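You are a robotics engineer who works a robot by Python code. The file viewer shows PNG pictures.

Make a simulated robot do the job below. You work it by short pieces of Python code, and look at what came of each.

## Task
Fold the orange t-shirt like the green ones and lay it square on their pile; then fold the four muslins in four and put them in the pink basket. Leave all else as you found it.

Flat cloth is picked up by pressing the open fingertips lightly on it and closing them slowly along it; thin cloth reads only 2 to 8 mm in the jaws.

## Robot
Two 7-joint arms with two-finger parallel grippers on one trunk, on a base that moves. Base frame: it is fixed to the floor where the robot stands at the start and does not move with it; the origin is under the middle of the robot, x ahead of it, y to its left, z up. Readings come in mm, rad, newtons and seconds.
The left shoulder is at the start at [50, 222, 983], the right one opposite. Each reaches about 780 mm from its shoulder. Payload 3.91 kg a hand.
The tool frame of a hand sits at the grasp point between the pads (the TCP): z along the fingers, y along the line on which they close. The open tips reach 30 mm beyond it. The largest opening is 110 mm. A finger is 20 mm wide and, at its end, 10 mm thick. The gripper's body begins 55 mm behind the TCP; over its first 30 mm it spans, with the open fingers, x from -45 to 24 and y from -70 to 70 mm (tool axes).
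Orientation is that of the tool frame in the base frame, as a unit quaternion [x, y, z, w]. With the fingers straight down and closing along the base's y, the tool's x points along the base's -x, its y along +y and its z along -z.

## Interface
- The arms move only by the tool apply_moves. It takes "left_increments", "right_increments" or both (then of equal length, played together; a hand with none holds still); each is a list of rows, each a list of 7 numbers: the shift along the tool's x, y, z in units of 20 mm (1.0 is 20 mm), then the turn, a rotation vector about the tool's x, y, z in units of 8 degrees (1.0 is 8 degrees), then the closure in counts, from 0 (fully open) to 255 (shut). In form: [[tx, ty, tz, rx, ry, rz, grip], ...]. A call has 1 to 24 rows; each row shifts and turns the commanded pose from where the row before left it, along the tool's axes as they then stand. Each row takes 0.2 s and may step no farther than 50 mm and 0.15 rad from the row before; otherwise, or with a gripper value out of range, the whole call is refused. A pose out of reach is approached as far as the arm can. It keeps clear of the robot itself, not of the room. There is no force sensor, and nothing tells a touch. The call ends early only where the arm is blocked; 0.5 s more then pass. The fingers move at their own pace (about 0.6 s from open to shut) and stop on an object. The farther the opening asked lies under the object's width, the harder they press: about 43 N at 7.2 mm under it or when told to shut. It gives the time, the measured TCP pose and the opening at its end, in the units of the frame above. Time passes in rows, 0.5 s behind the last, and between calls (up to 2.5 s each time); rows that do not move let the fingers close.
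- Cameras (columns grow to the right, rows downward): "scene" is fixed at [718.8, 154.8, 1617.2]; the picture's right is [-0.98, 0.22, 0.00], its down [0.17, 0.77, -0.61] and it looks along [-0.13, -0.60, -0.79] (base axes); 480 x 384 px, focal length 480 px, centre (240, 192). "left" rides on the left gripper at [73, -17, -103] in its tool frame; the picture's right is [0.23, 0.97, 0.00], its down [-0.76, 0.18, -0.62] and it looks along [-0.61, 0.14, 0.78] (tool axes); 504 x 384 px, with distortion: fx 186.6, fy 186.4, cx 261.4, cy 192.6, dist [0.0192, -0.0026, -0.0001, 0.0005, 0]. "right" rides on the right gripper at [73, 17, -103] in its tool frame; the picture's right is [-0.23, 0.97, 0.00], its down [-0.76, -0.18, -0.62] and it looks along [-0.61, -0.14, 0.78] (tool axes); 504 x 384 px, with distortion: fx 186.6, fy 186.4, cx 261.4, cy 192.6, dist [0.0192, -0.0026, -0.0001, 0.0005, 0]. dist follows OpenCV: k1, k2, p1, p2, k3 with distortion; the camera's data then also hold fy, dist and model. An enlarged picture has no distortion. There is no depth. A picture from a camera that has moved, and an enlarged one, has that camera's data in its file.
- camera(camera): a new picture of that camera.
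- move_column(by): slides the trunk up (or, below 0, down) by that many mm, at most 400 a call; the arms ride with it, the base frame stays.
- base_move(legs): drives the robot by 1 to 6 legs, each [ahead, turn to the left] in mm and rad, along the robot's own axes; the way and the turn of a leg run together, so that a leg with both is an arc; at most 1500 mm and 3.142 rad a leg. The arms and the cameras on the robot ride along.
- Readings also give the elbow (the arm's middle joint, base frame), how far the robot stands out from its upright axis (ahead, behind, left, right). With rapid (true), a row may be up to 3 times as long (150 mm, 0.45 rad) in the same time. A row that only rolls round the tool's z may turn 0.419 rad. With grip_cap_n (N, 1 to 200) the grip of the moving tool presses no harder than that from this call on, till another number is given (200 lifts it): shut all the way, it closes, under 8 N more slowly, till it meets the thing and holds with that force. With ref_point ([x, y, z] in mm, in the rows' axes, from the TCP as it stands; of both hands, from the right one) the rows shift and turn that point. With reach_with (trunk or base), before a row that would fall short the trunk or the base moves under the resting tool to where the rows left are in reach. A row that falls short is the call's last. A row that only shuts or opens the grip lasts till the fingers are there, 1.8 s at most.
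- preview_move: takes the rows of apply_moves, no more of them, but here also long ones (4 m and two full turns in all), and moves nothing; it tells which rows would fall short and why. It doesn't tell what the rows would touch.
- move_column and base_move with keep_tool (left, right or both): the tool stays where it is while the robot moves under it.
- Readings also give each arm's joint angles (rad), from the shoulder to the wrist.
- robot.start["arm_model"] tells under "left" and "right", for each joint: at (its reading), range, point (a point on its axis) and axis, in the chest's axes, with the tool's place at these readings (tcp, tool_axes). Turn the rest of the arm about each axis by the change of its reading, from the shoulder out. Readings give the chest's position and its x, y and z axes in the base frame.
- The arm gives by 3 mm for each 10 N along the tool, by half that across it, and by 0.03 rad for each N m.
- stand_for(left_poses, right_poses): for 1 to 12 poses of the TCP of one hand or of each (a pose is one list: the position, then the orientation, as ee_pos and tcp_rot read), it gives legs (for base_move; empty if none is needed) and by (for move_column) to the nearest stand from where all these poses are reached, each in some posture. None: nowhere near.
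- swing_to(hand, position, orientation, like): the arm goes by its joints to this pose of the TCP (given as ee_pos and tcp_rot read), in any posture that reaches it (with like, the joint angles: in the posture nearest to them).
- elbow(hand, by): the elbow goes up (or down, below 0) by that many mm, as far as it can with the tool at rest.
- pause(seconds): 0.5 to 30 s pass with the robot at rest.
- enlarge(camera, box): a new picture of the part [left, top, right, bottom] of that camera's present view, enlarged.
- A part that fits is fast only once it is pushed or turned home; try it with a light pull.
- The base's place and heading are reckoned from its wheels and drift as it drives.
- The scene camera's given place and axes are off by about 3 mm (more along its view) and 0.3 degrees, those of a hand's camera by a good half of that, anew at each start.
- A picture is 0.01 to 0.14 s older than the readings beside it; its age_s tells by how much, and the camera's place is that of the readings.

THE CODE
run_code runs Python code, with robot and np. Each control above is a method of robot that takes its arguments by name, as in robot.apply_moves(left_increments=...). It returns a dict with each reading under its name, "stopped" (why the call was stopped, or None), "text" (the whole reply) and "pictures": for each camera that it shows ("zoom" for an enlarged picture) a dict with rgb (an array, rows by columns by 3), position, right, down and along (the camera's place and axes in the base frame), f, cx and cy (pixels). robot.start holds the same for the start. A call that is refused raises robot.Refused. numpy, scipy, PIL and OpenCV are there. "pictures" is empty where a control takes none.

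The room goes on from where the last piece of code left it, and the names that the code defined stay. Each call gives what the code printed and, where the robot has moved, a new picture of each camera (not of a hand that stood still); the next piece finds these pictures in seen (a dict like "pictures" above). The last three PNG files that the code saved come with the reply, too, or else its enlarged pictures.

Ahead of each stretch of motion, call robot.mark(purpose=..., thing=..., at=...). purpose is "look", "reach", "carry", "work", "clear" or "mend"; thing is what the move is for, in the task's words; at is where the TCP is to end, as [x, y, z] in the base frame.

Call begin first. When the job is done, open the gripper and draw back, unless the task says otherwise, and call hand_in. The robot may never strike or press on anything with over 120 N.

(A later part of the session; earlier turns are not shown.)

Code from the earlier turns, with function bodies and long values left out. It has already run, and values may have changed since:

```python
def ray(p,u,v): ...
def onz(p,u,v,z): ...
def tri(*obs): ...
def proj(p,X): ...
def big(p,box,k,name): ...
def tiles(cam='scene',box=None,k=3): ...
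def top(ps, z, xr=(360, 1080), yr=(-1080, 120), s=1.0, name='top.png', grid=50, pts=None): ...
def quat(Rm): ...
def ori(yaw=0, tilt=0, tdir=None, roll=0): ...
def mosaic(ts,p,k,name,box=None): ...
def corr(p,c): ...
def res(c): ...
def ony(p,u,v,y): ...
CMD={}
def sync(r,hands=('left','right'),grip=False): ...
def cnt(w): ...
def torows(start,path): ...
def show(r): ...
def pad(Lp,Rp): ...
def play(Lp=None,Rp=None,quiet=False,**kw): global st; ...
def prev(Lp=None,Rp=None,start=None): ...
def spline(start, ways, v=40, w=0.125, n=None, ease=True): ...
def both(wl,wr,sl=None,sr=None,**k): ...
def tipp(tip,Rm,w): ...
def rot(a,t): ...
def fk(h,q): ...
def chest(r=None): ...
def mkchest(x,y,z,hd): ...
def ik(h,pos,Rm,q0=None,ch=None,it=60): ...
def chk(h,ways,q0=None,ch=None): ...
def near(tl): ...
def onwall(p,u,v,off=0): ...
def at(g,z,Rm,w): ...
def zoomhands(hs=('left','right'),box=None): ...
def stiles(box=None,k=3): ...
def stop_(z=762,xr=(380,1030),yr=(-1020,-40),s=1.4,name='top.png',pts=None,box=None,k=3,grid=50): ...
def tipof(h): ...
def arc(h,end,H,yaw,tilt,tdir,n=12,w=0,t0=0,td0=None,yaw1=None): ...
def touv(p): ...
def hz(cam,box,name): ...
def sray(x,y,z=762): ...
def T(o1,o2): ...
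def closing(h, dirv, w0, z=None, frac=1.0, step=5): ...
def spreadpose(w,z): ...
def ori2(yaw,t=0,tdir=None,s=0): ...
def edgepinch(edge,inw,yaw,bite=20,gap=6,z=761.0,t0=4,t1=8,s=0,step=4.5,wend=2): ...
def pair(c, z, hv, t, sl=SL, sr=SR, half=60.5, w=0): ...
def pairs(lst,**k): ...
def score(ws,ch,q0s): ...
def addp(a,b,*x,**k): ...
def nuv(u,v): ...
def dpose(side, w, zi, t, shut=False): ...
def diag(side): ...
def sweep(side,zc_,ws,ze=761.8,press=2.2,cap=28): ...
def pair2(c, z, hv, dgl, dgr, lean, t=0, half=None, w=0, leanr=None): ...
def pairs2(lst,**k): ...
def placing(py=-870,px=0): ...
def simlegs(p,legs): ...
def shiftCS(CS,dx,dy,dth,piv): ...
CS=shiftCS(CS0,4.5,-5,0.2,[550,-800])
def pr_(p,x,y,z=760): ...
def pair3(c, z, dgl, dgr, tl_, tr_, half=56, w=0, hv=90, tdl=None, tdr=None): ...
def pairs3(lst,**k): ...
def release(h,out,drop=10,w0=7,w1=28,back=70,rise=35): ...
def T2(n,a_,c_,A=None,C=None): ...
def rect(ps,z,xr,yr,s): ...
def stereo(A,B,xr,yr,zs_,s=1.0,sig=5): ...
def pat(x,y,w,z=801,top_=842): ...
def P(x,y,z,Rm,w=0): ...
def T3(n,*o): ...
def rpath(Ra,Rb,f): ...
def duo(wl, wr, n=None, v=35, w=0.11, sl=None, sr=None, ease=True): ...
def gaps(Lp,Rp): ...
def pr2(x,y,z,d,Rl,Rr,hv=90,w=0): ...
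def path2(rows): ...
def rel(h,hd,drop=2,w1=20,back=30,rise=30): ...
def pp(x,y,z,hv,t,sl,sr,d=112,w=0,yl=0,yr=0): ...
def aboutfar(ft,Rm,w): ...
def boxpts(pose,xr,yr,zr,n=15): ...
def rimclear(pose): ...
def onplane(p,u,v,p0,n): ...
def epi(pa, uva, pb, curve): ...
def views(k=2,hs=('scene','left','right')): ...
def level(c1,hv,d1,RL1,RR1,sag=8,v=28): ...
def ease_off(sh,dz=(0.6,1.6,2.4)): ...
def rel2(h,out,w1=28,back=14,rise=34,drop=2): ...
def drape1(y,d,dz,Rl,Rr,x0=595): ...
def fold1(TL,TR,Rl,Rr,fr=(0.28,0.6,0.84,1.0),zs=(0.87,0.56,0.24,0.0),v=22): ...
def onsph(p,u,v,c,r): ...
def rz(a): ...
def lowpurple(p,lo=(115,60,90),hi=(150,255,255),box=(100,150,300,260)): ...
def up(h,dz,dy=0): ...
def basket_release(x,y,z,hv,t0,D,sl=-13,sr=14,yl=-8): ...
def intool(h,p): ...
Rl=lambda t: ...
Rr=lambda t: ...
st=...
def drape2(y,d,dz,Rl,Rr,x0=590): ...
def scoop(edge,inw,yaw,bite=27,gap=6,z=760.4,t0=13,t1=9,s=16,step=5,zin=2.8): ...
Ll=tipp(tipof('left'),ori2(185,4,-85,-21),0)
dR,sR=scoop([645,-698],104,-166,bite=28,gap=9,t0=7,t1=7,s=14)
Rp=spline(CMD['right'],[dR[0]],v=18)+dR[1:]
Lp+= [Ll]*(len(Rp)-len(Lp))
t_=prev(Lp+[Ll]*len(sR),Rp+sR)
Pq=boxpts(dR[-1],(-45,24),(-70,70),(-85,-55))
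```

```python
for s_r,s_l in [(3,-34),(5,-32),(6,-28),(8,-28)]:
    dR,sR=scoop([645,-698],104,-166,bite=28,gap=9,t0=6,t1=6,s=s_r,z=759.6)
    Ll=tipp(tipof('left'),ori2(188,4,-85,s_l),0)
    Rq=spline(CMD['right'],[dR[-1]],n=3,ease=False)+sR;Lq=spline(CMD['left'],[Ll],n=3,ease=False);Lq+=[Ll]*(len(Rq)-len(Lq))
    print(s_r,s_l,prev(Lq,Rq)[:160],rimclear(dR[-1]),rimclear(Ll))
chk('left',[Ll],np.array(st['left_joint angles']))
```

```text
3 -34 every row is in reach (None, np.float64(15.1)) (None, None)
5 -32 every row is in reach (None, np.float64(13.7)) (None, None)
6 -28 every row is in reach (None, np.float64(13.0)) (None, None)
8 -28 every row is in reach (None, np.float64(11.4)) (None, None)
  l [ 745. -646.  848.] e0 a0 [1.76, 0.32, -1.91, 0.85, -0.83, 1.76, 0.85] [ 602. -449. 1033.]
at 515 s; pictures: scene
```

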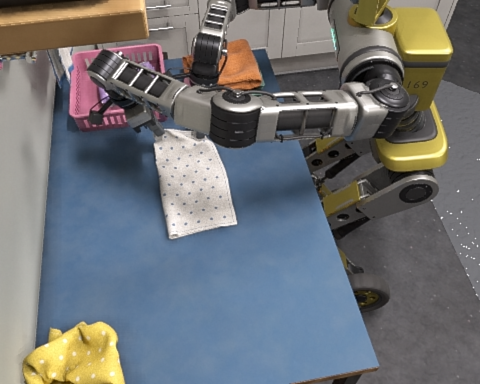

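```python
dR,sR=scoop([646,-698],104,-166,bite=28,gap=9,t0=6,t1=6,s=3,z=759.5)
Ll=tipp(tipof('left'),ori2(188,4,-85,-33),0)
Rq=spline(CMD['right'],[dR[-1]],n=3,ease=False)+sR;Lq=spline(CMD['left'],[Ll],n=3,ease=False);Lq+=[Ll]*(len(Rq)-len(Lq))
t_=prev(Lq,Rq);print(t_)
if 'short' not in t_:
    play(Lq,Rq)
    za2=hz('right',[175,70,345,205],'za2.png')
```

```text
every row is in reach
left [ 746.2 -646.6  847. ] err [-1.1 -1.3 -0. ] ang 0.4 w 1.6 q [1.7, 0.26, -1.84, 0.69, -0.85, 1.88, 0.81] elb [604.0, -467.0, 1016.0]
right [ 639.5 -675.4  793.2] err [ 0.8 -0.2 -0.5] ang 0.4 w 2.5 q [1.43, 0.04, -1.4, 1.44, -1.71, 1.6, 0.92] elb [502.0, -949.9, 946.0]
t 518.0 chest [210.9, -665.9, 984.2] stopped None
at 518 s; pictures: scene, right, left, za2.png
```

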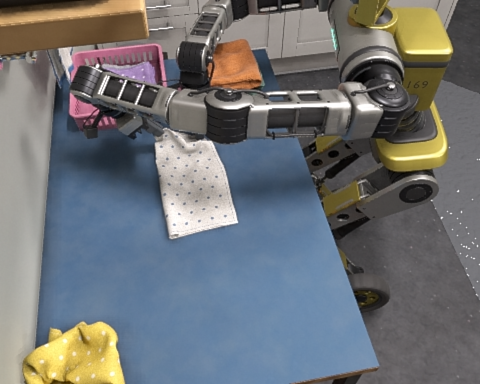

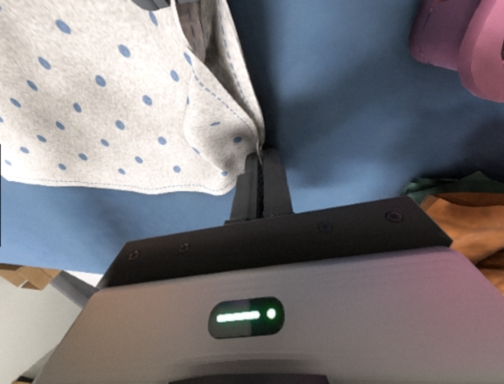

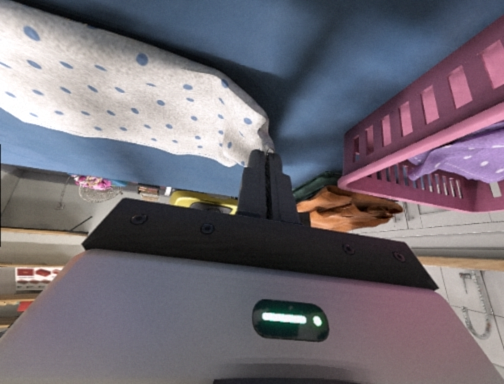

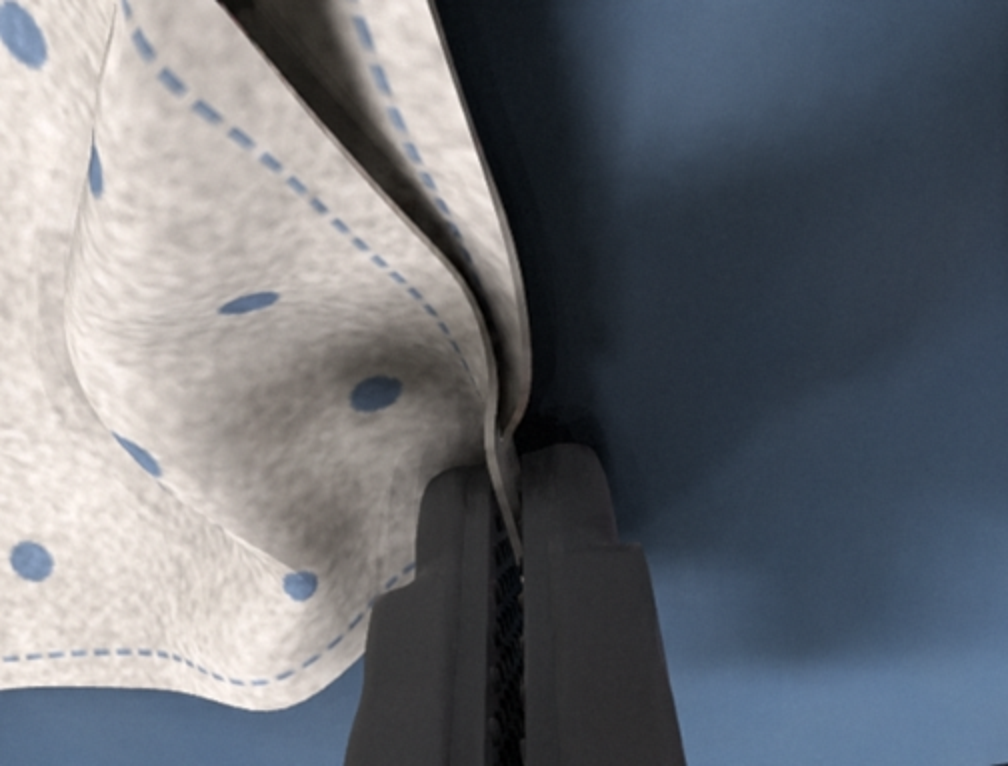

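```python
robot.mark(purpose='carry',thing='white muslin',at=[678,-650,865])
print(np.linalg.norm(tipof('left')-tipof('right')))
D=107
k1=(tipp([731,-650,826],ori2(187,4,-85,-24),0),tipp([632,-666,792],ori2(-170,1,90,7),0))
k2=pp(678,-648,838,7,5,-12,11,d=D)
Lq,Rq=duo([k1[0],k2[0]],[k1[1],k2[1]],v=18)
t_=prev(Lq,Rq);print(t_,gaps(Lq,Rq))
if 'short' not in t_:
    play(Lq,Rq)
    za=hz('right',[130,0,390,214],'za.png');zb=hz('left',[160,70,340,214],'zb.png');zc=corr(hz('scene',[120,100,260,245],'zc.png'),CS)
```

```text
110.94099584250225
every row is in reach [109, 107, 105, 105, 106, 107]
left [ 735.7 -639.8  867.7] err [-1.3 -1.6  0.5] ang 0.4 w 1.6 q [1.89, 0.48, -1.88, 1.25, -1.02, 1.54, 1.04] elb [589.0, -398.0, 1063.0]
right [ 619.9 -652.8  866.9] err [ 1.  -0.1 -0.4] ang 0.4 w 2.4 q [1.65, -0.08, -1.42, 1.51, -1.71, 1.74, 1.21] elb [508.0, -916.0, 1009.0]
t 519.7 chest [210.7, -666.0, 984.1] stopped None
at 520 s; pictures: scene, right, left, za.png, zb.png, zc.png
```

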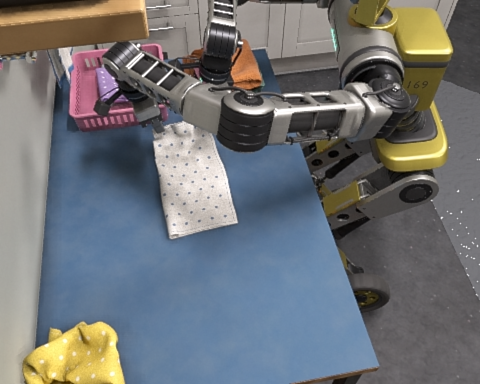

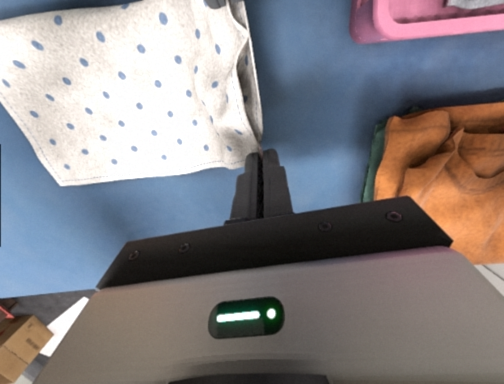

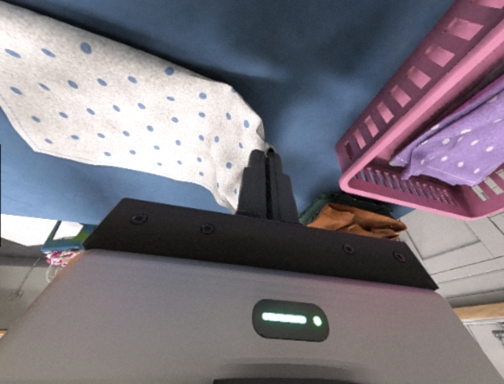

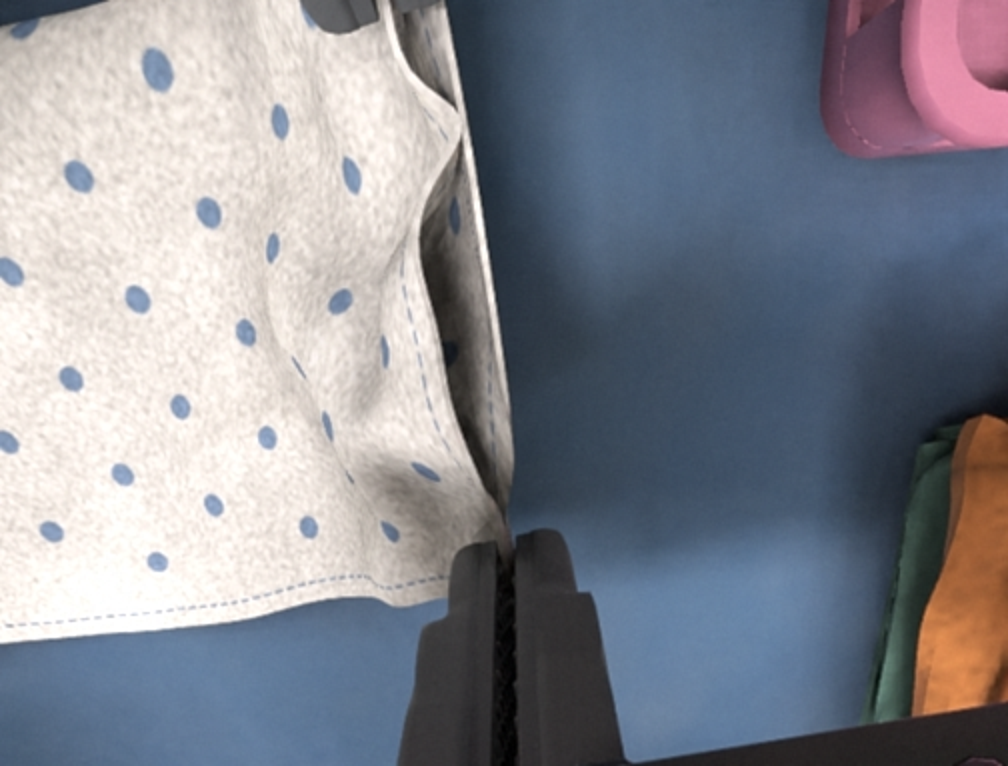

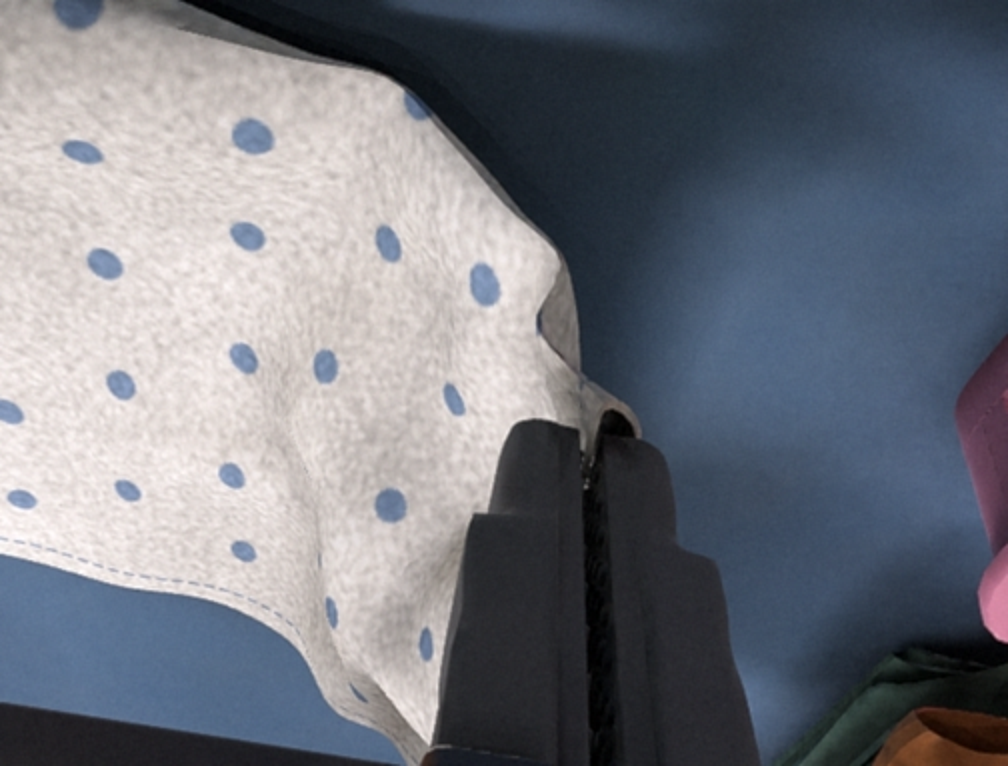

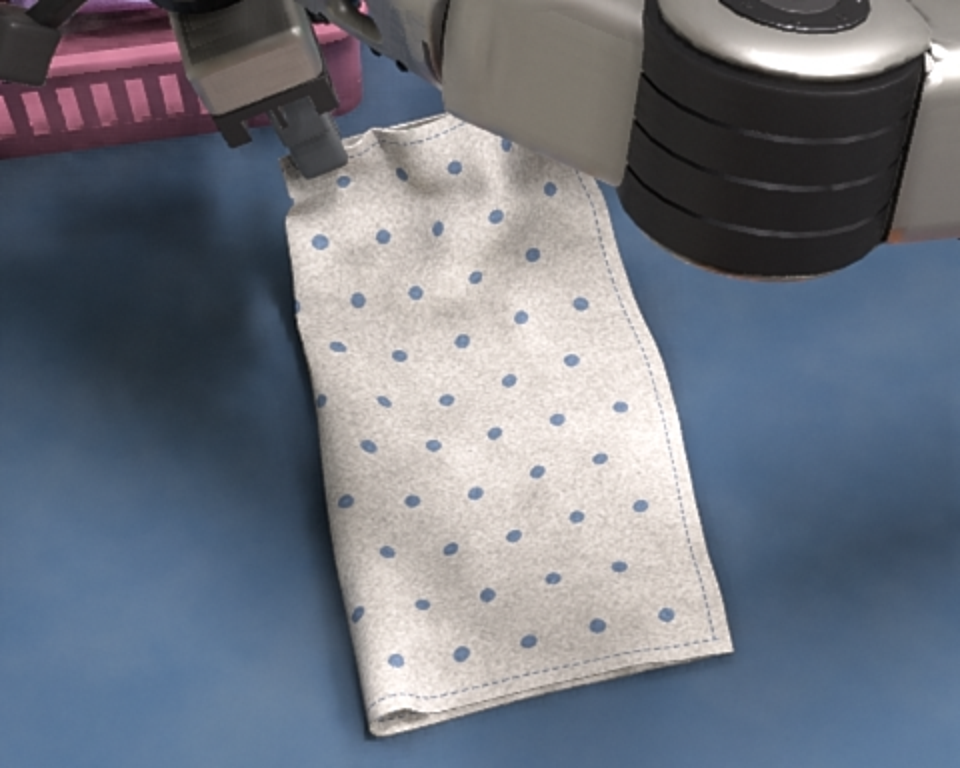

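```python
robot.mark(purpose='carry',thing='white muslin',at=[730,-880,1148])
D=113
car=[pp(680,-632,910,17,9,-10,14,d=D-2),pp(682,-630,995,36,18,-8,16,d=D),pp(692,-676,1088,58,28,-8,16,d=D),pp(720,-785,1130,80,36,-10,15,d=D,yl=-4),pp(745,-880,1124,90,38,-12,14,d=D,yl=-8)]
Lc,Rc=duo([c[0] for c in car],[c[1] for c in car],v=27)
print(len(Lc),gaps(Lc,Rc));t_=prev(Lc,Rc);print(t_)
if 'short' not in t_:
    play(Lc,Rc);st=robot.pause(seconds=1.5)
    zc=corr(hz('scene',[70,25,200,135],'zc.png'),CS)
    za=hz('right',[100,0,330,200],'za.png')
    zb=hz('left',[80,0,310,200],'zb.png')
```

```text
21 [108, 109, 111, 111, 112, 113, 113, 112, 112, 112, 112, 114, 114, 114, 113, 113, 113, 114, 114, 113, 113]
every row is in reach
left [ 727.  -817.7 1147.9] err [-0.6 -0.4  0.2] ang 0.5 w 1.6 q [2.41, -0.04, -1.86, 0.91, -1.18, 1.39, 2.49] elb [498.0, -533.0, 1202.0]
right [ 728.9 -942.7 1147.2] err [1.8 1.1 0.3] ang 0.1 w 2.5 q [2.01, 0.52, -1.18, 1.12, -1.52, 1.58, -1.18] elb [416.0, -1076.0, 1104.0]
t 524.3 chest [210.9, -665.9, 984.1] stopped None
at 526 s; pictures: scene, right, left, zc.png, za.png, zb.png
```

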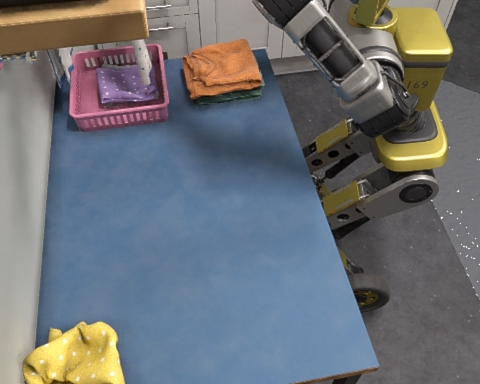

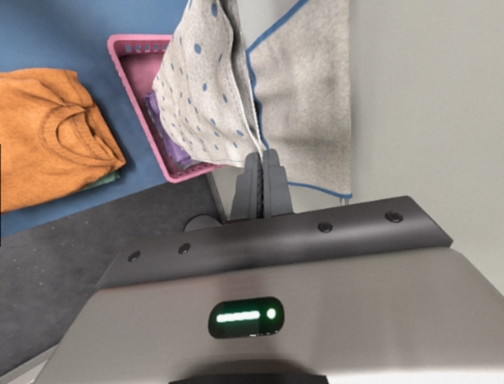

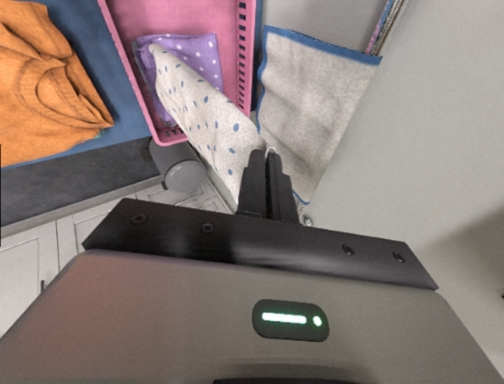

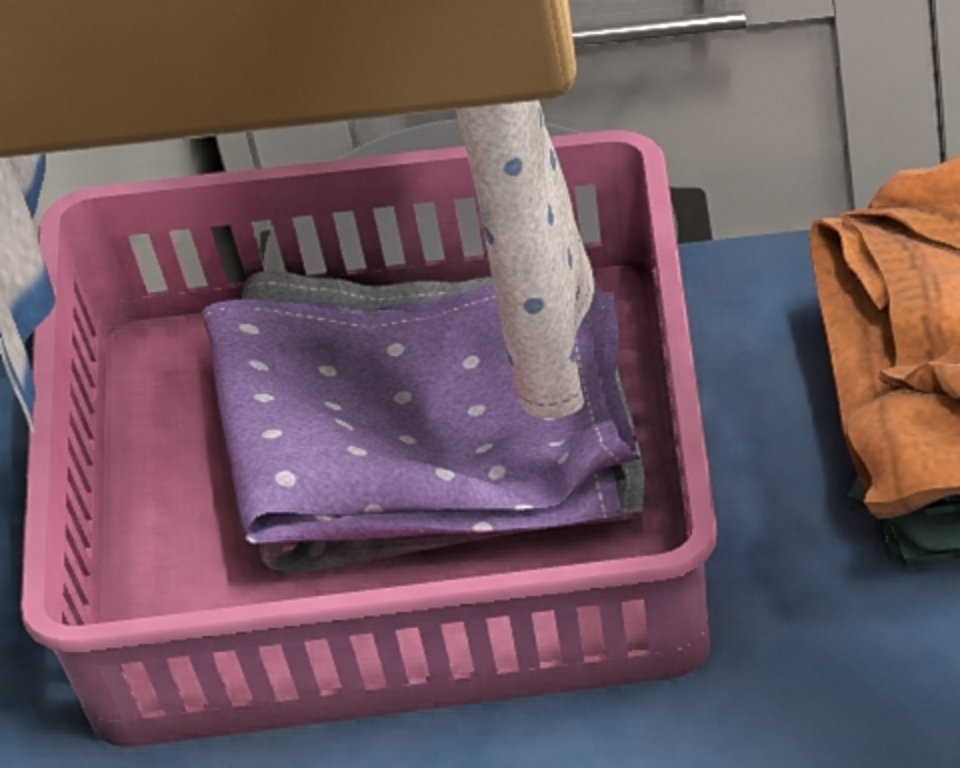

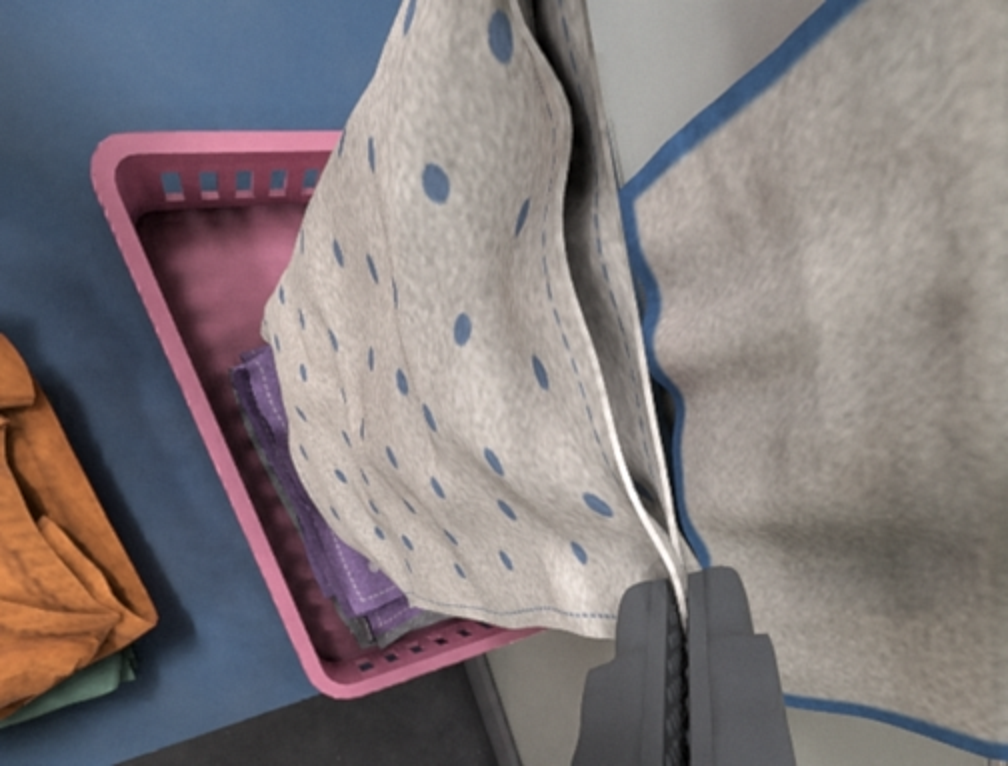

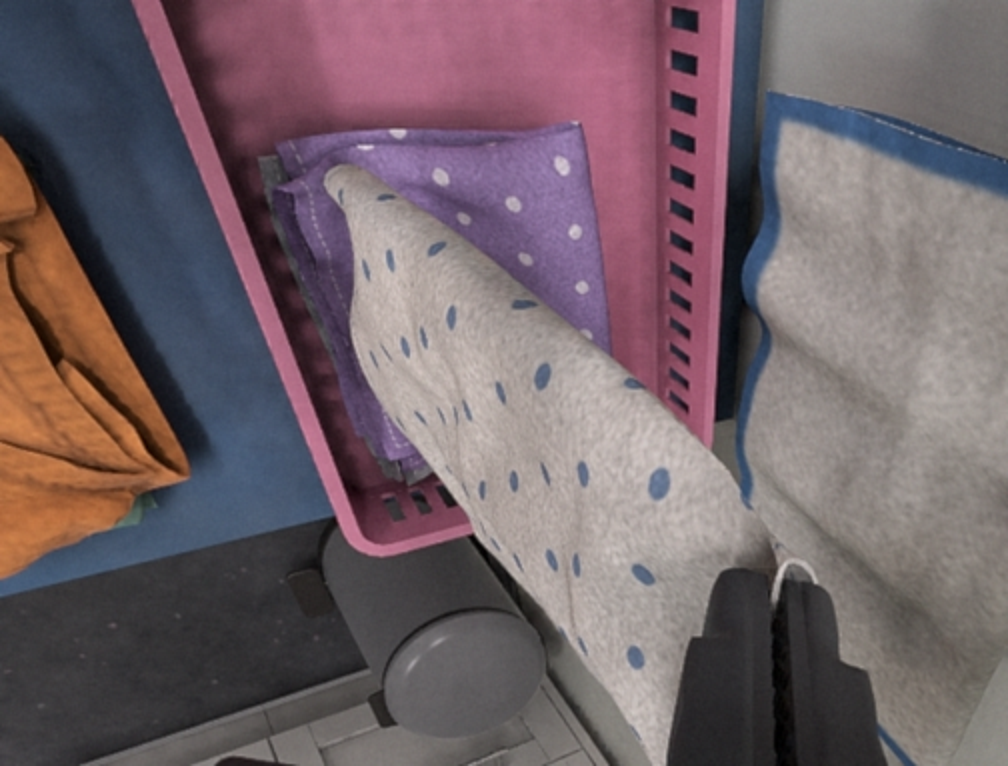

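```python
T3('fold low',(zc,(552,417)),(zb,(335,168)))
print(onsph(za,408,603,tipof('right'),282),onsph(za,325,530,tipof('right'),288))
T3('p NL',(zc,(637,455)),(zb,(275,188)))
T3('p dot far',(zc,(286,479)),(zb,(561,165)))
T3('p dot mid',(zc,(445,474)),(zb,(440,176)))
T3('p dot mid2',(zc,(407,440)),(zb,(463,219)))
T3('p dot mid3',(zc,(272,434)),(zb,(574,231)))
T3('p NR',(zb,(398,462)),(za,(358,615)))
```

```text
fold low [ 746.9 -818.6  827.4] [3.1, 3.1]
([array([ 644. , -877.9, 1380.7]), array([ 753.6, -956.3,  842.8])], 51.6) ([array([ 650.2, -892.1, 1392.3]), array([ 729.6, -910.7,  837.6])], 66.0)
p NL [ 723.2 -830.7  796.1] [0.7, 0.7]
p dot far [ 847.4 -827.4  809.8] [0.1, 0.1]
p dot mid [ 792.2 -830.4  799.6] [0.1, 0.1]
p dot mid2 [ 801.4 -848.1  801.5] [2.9, 2.9]
p dot mid3 [ 851.5 -855.4  808.1] [0.1, 0.1]
p NR [ 735.9 -961.1  793.1] [1.2, 1.2]
at 526 s; pictures: none, as the robot has not moved
```

```python
robot.mark(purpose='work',thing='white muslin',at=[864,-881,962])
ks=[pp(728,-880,1110,90,37,-12,14,d=D,yl=-8),pp(770,-881,1085,90,37,-12,14,d=D,yl=-8),pp(828,-881,1022,90,38,-12,14,d=D,yl=-8),pp(882,-881,940,90,39,-12,14,d=D,yl=-8)]
Lc,Rc=duo([c[0] for c in ks],[c[1] for c in ks],v=22)
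t_=prev(Lc,Rc);print(len(Lc),t_)
if 'short' not in t_:
    play(Lc,Rc)
    zc=corr(hz('scene',[60,25,190,135],'zc.png'),CS)
    za=hz('right',[20,0,330,230],'za.png')
    zb=hz('left',[0,0,310,230],'zb.png')
```

```text
13 every row is in reach
left [ 862.6 -819.9  963.9] err [-1.6 -1.6  0.5] ang 0.7 w 1.6 q [1.99, -0.07, -2.02, 0.74, -1.36, 1.03, 2.4] elb [567.0, -557.0, 1096.0]
right [ 864.7 -944.3  962.7] err [1.  0.5 0.1] ang 0.4 w 2.5 q [1.68, 0.31, -1.26, 0.75, -1.64, 1.18, -1.46] elb [476.0, -1026.0, 1022.0]
t 529.1 chest [210.9, -666.0, 984.1] stopped None
at 529 s; pictures: scene, right, left, zc.png, za.png, zb.png
```

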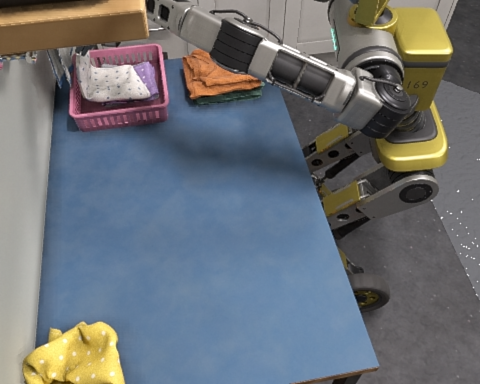

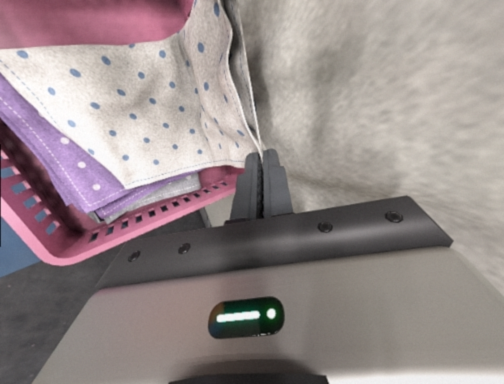

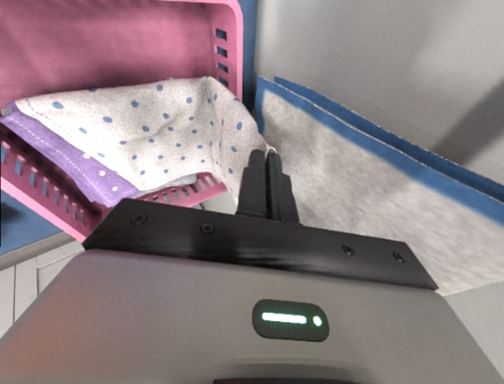

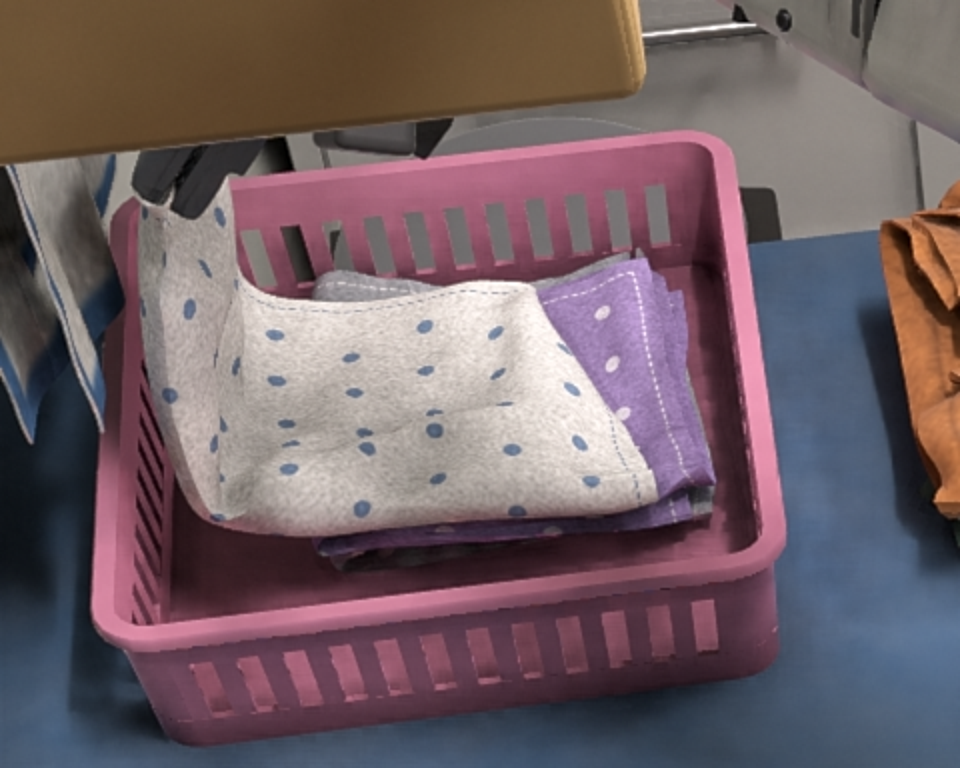

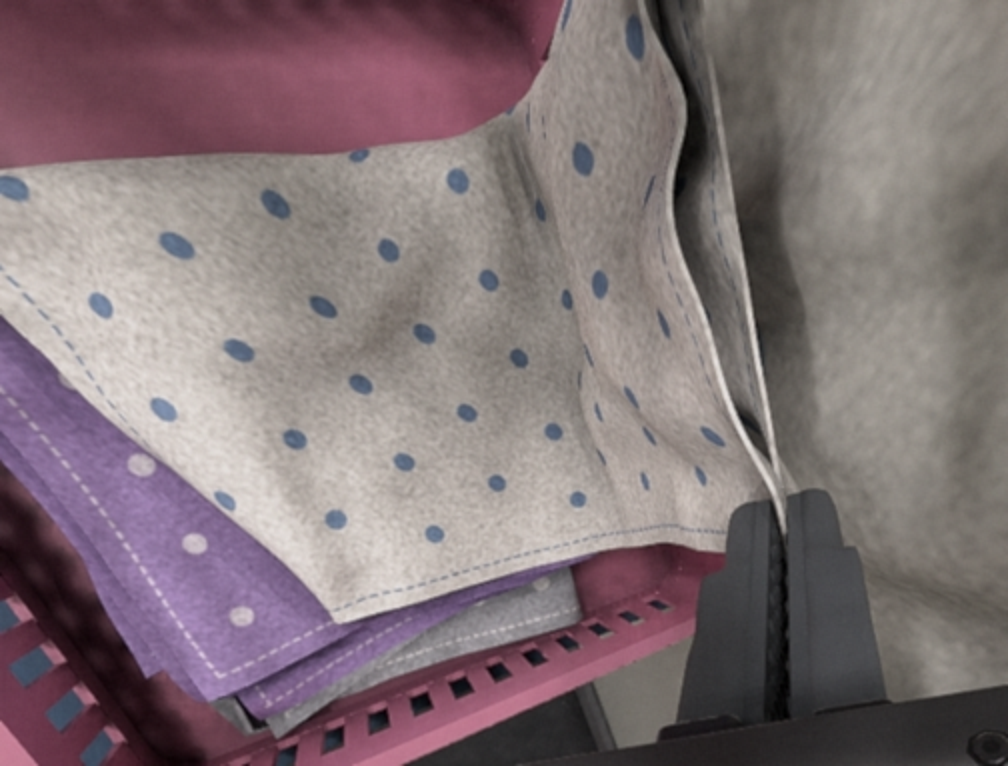

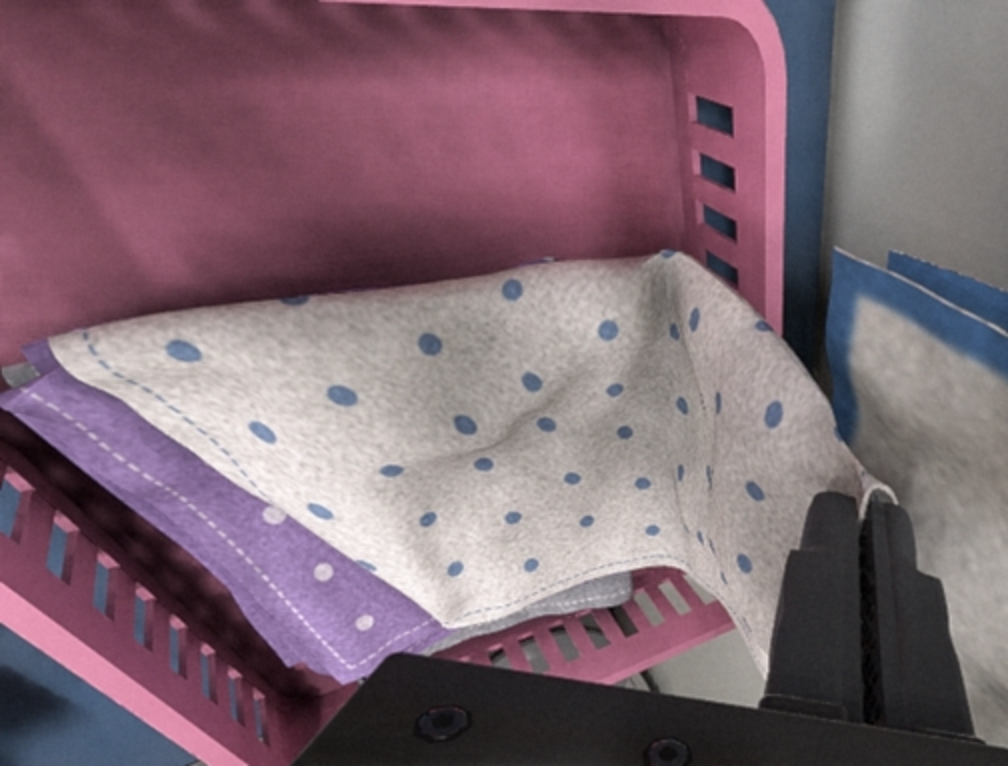

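```python
robot.mark(purpose='mend',thing='white muslin',at=[660,-881,1120])
def kk(x,z,t=38,y=-881): return pp(x,y,z,90,t,-12,14,d=D,yl=-8)
ks=[kk(835,1015),kk(785,1090),kk(735,1134),kk(690,1134),kk(674,1112),kk(674,1088)]
Lc,Rc=duo([c[0] for c in ks],[c[1] for c in ks],v=24)
t_=prev(Lc,Rc);print(len(Lc),t_)
if 'short' not in t_:
    play(Lc,Rc)
    zc=corr(hz('scene',[90,25,220,135],'zc.png'),CS)
    za=hz('right',[100,0,330,200],'za.png')
    zb=hz('left',[80,0,310,200],'zb.png')
```

```text
16 every row is in reach
left [ 655.5 -818.1 1111.9] err [-1.1  0.2  0.2] ang 0.5 w 1.6 q [2.53, 0.06, -1.87, 1.34, -1.18, 1.31, 2.8] elb [480.0, -499.0, 1225.0]
right [ 656.9 -943.4 1111.1] err [0.8 1.4 0.2] ang 0.3 w 2.5 q [1.93, 0.78, -1.12, 1.58, -1.48, 1.59, -0.97] elb [372.0, -1129.0, 1072.0]
t 533.0 chest [210.9, -665.9, 984.3] stopped None
at 534 s; pictures: scene, right, left, zc.png, za.png, zb.png
```

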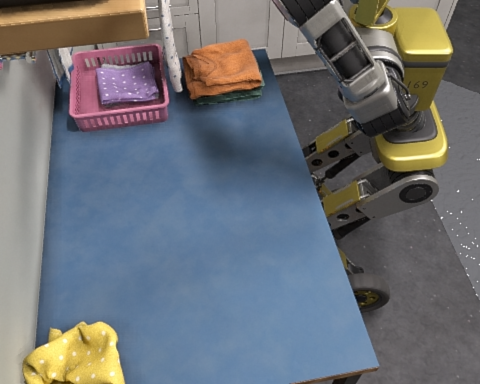

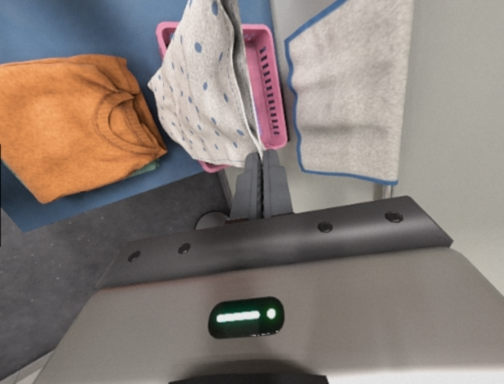

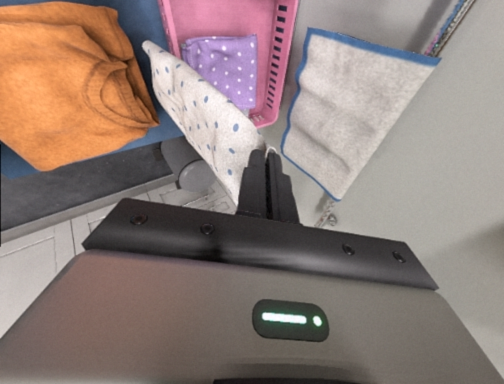

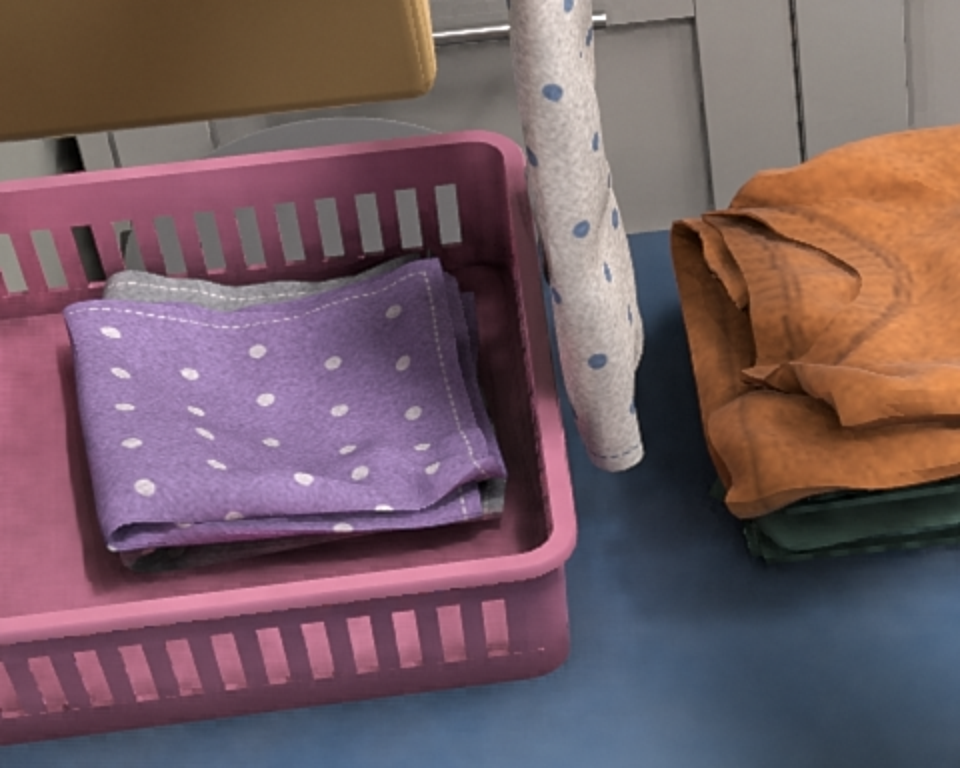

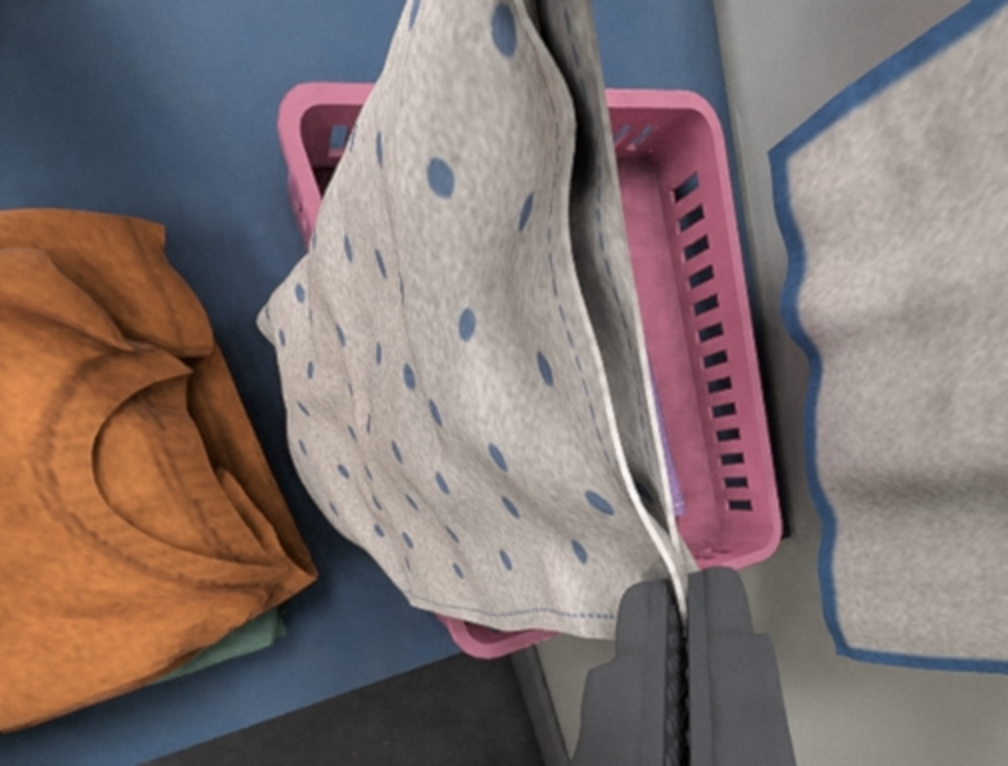

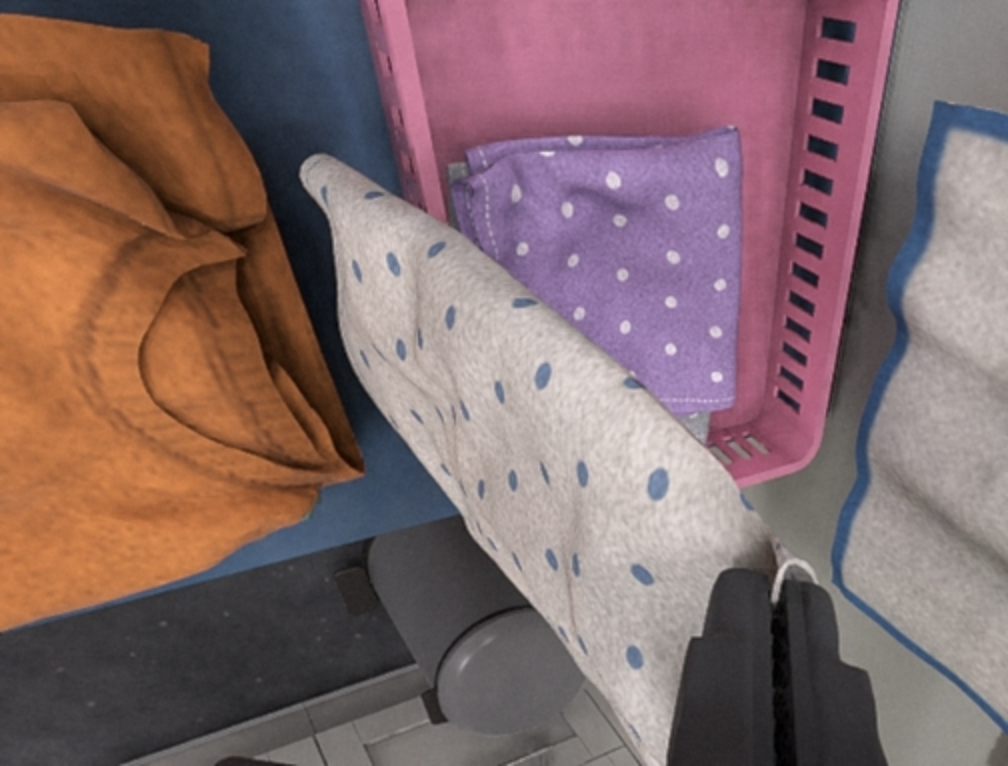

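```python
robot.mark(purpose='work',thing='white muslin',at=[858,-881,1020])
ks=[kk(684,1072),kk(735,1062),kk(800,1040),kk(850,1014),kk(876,996)]
Lc,Rc=duo([c[0] for c in ks],[c[1] for c in ks],v=18)
t_=prev(Lc,Rc);print(len(Lc),t_)
if 'short' not in t_:
    play(Lc,Rc)
    zc=corr(hz('scene',[60,25,190,135],'zc.png'),CS)
    za=hz('right',[20,0,330,230],'za.png')
    zb=hz('left',[0,0,310,230],'zb.png')
```

```text
14 every row is in reach
left [ 856.9 -819.4 1019.3] err [-1.7 -1.1 -0.4] ang 0.5 w 1.6 q [2.04, -0.13, -1.97, 0.57, -1.29, 1.16, 2.27] elb [554.0, -573.0, 1110.0]
right [ 858.6 -944.  1019. ] err [0.5 0.8 0.1] ang 0.3 w 2.5 q [1.79, 0.24, -1.22, 0.6, -1.62, 1.3, -1.51] elb [479.0, -1006.0, 1056.0]
t 537.0 chest [210.8, -666.0, 984.3] stopped None
at 538 s; pictures: scene, right, left, zc.png, za.png, zb.png
```

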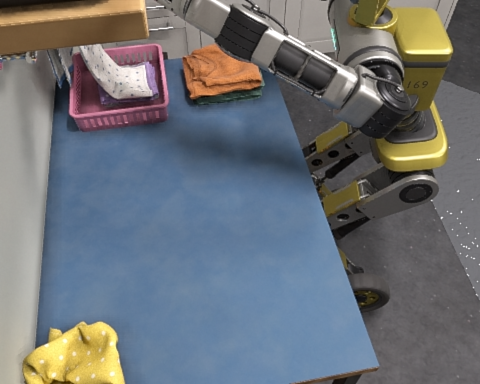

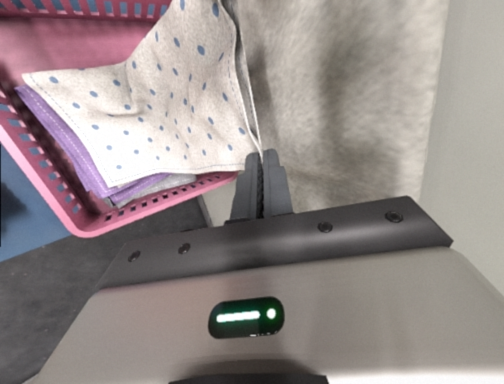

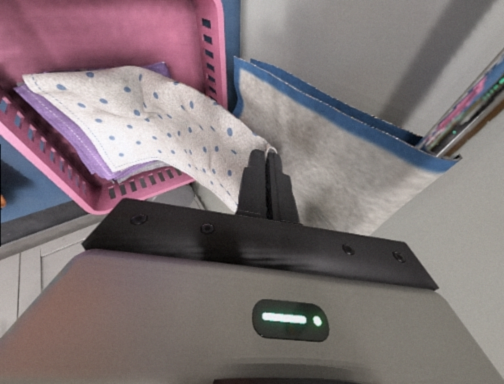

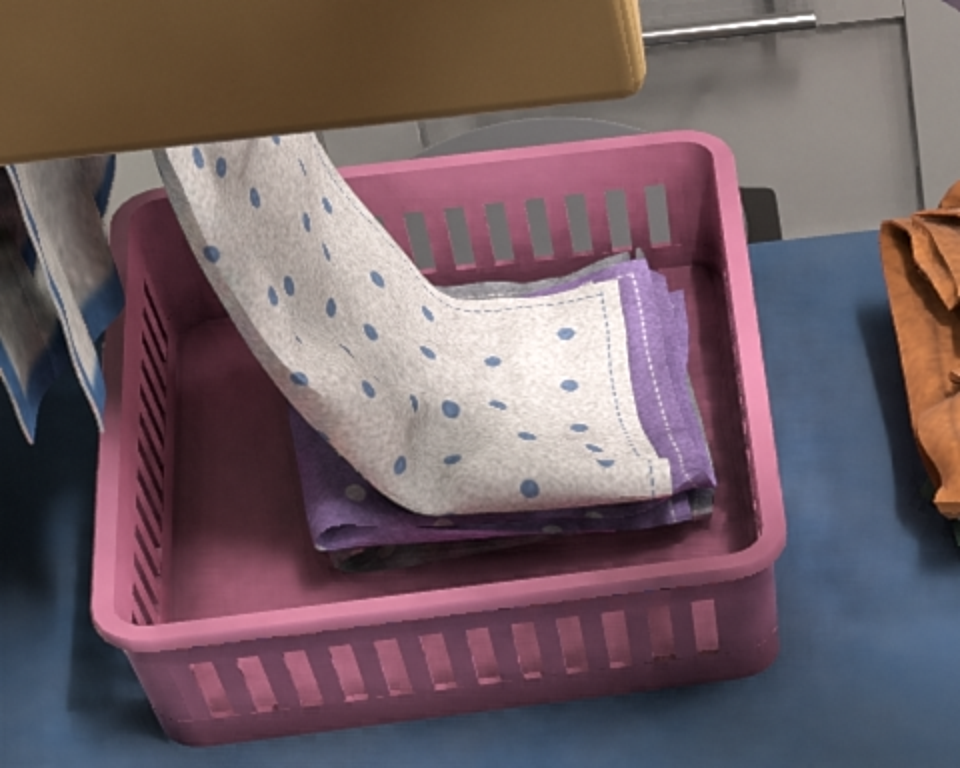

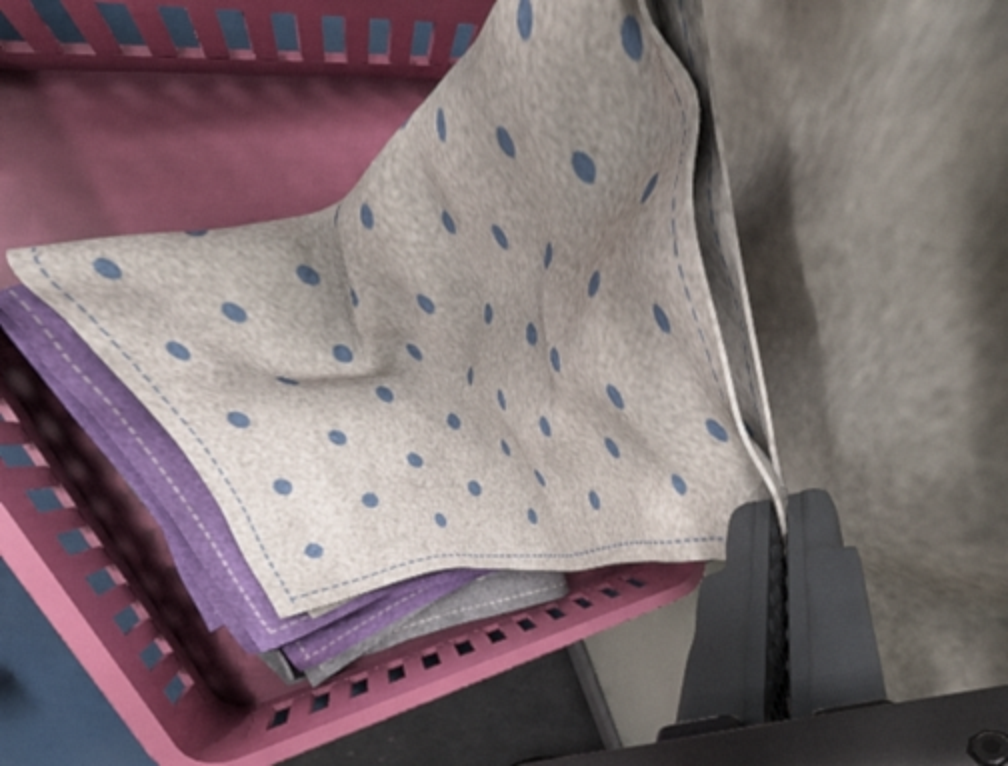

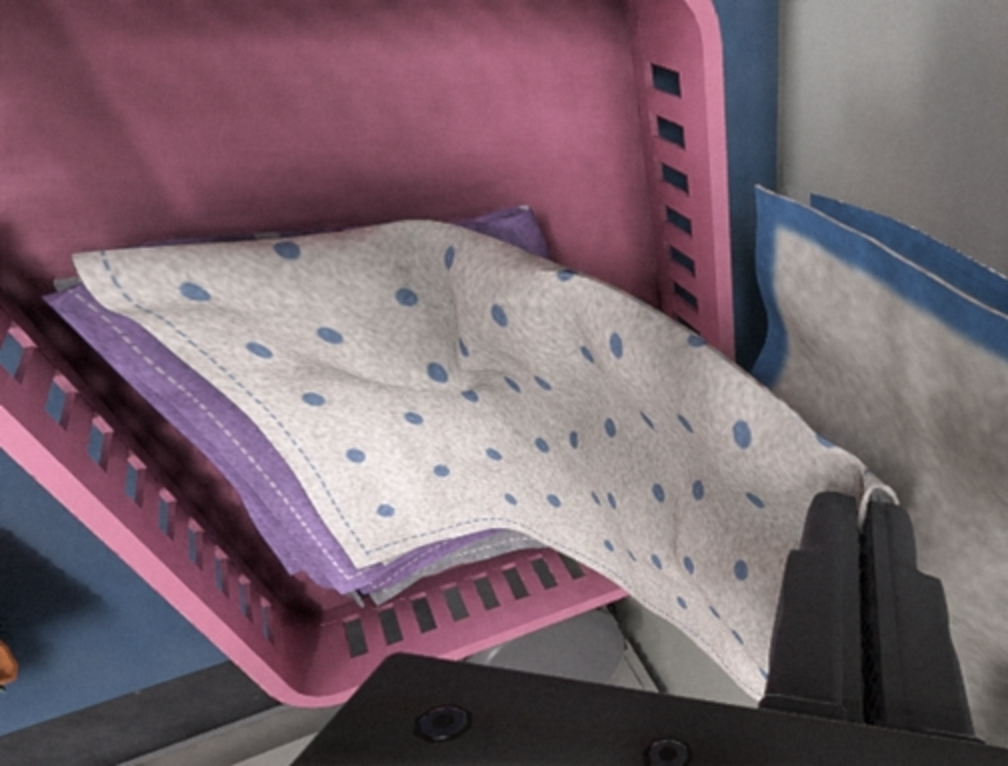

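```python
T3('NR',(zc,(618,280)),(za,(279,617)),(zb,(358,568)))
T3('NL st',(zc,(653,497)),(zb,(102,252)),(za,(33,248)))
T3('dotNL',(zc,(605,462)),(zb,(195,291)),(za,(107,268)))
T3('dotNR',(zc,(565,333)),(za,(314,550)))
T3('dotmid',(zc,(569,385)),(za,(283,486)))
print(tipof('left'),tipof('right'))
```

```text
NR [ 746.6 -951.4  787.7] [1.3, 0.8, 1.4]
NL st [ 743.8 -813.   795.5] [0.6, 0.7, 0.6]
dotNL [ 759.4 -823.   805.8] [0.4, 0.3, 0.3]
dotNR [ 769.4 -929.2  782.4] [0.8, 0.8]
dotmid [ 770.6 -901.   779.9] [0.8, 0.8]
[ 876.  -824.5  996. ] [ 876.  -937.5  996. ]
at 538 s; pictures: none, as the robot has not moved
```

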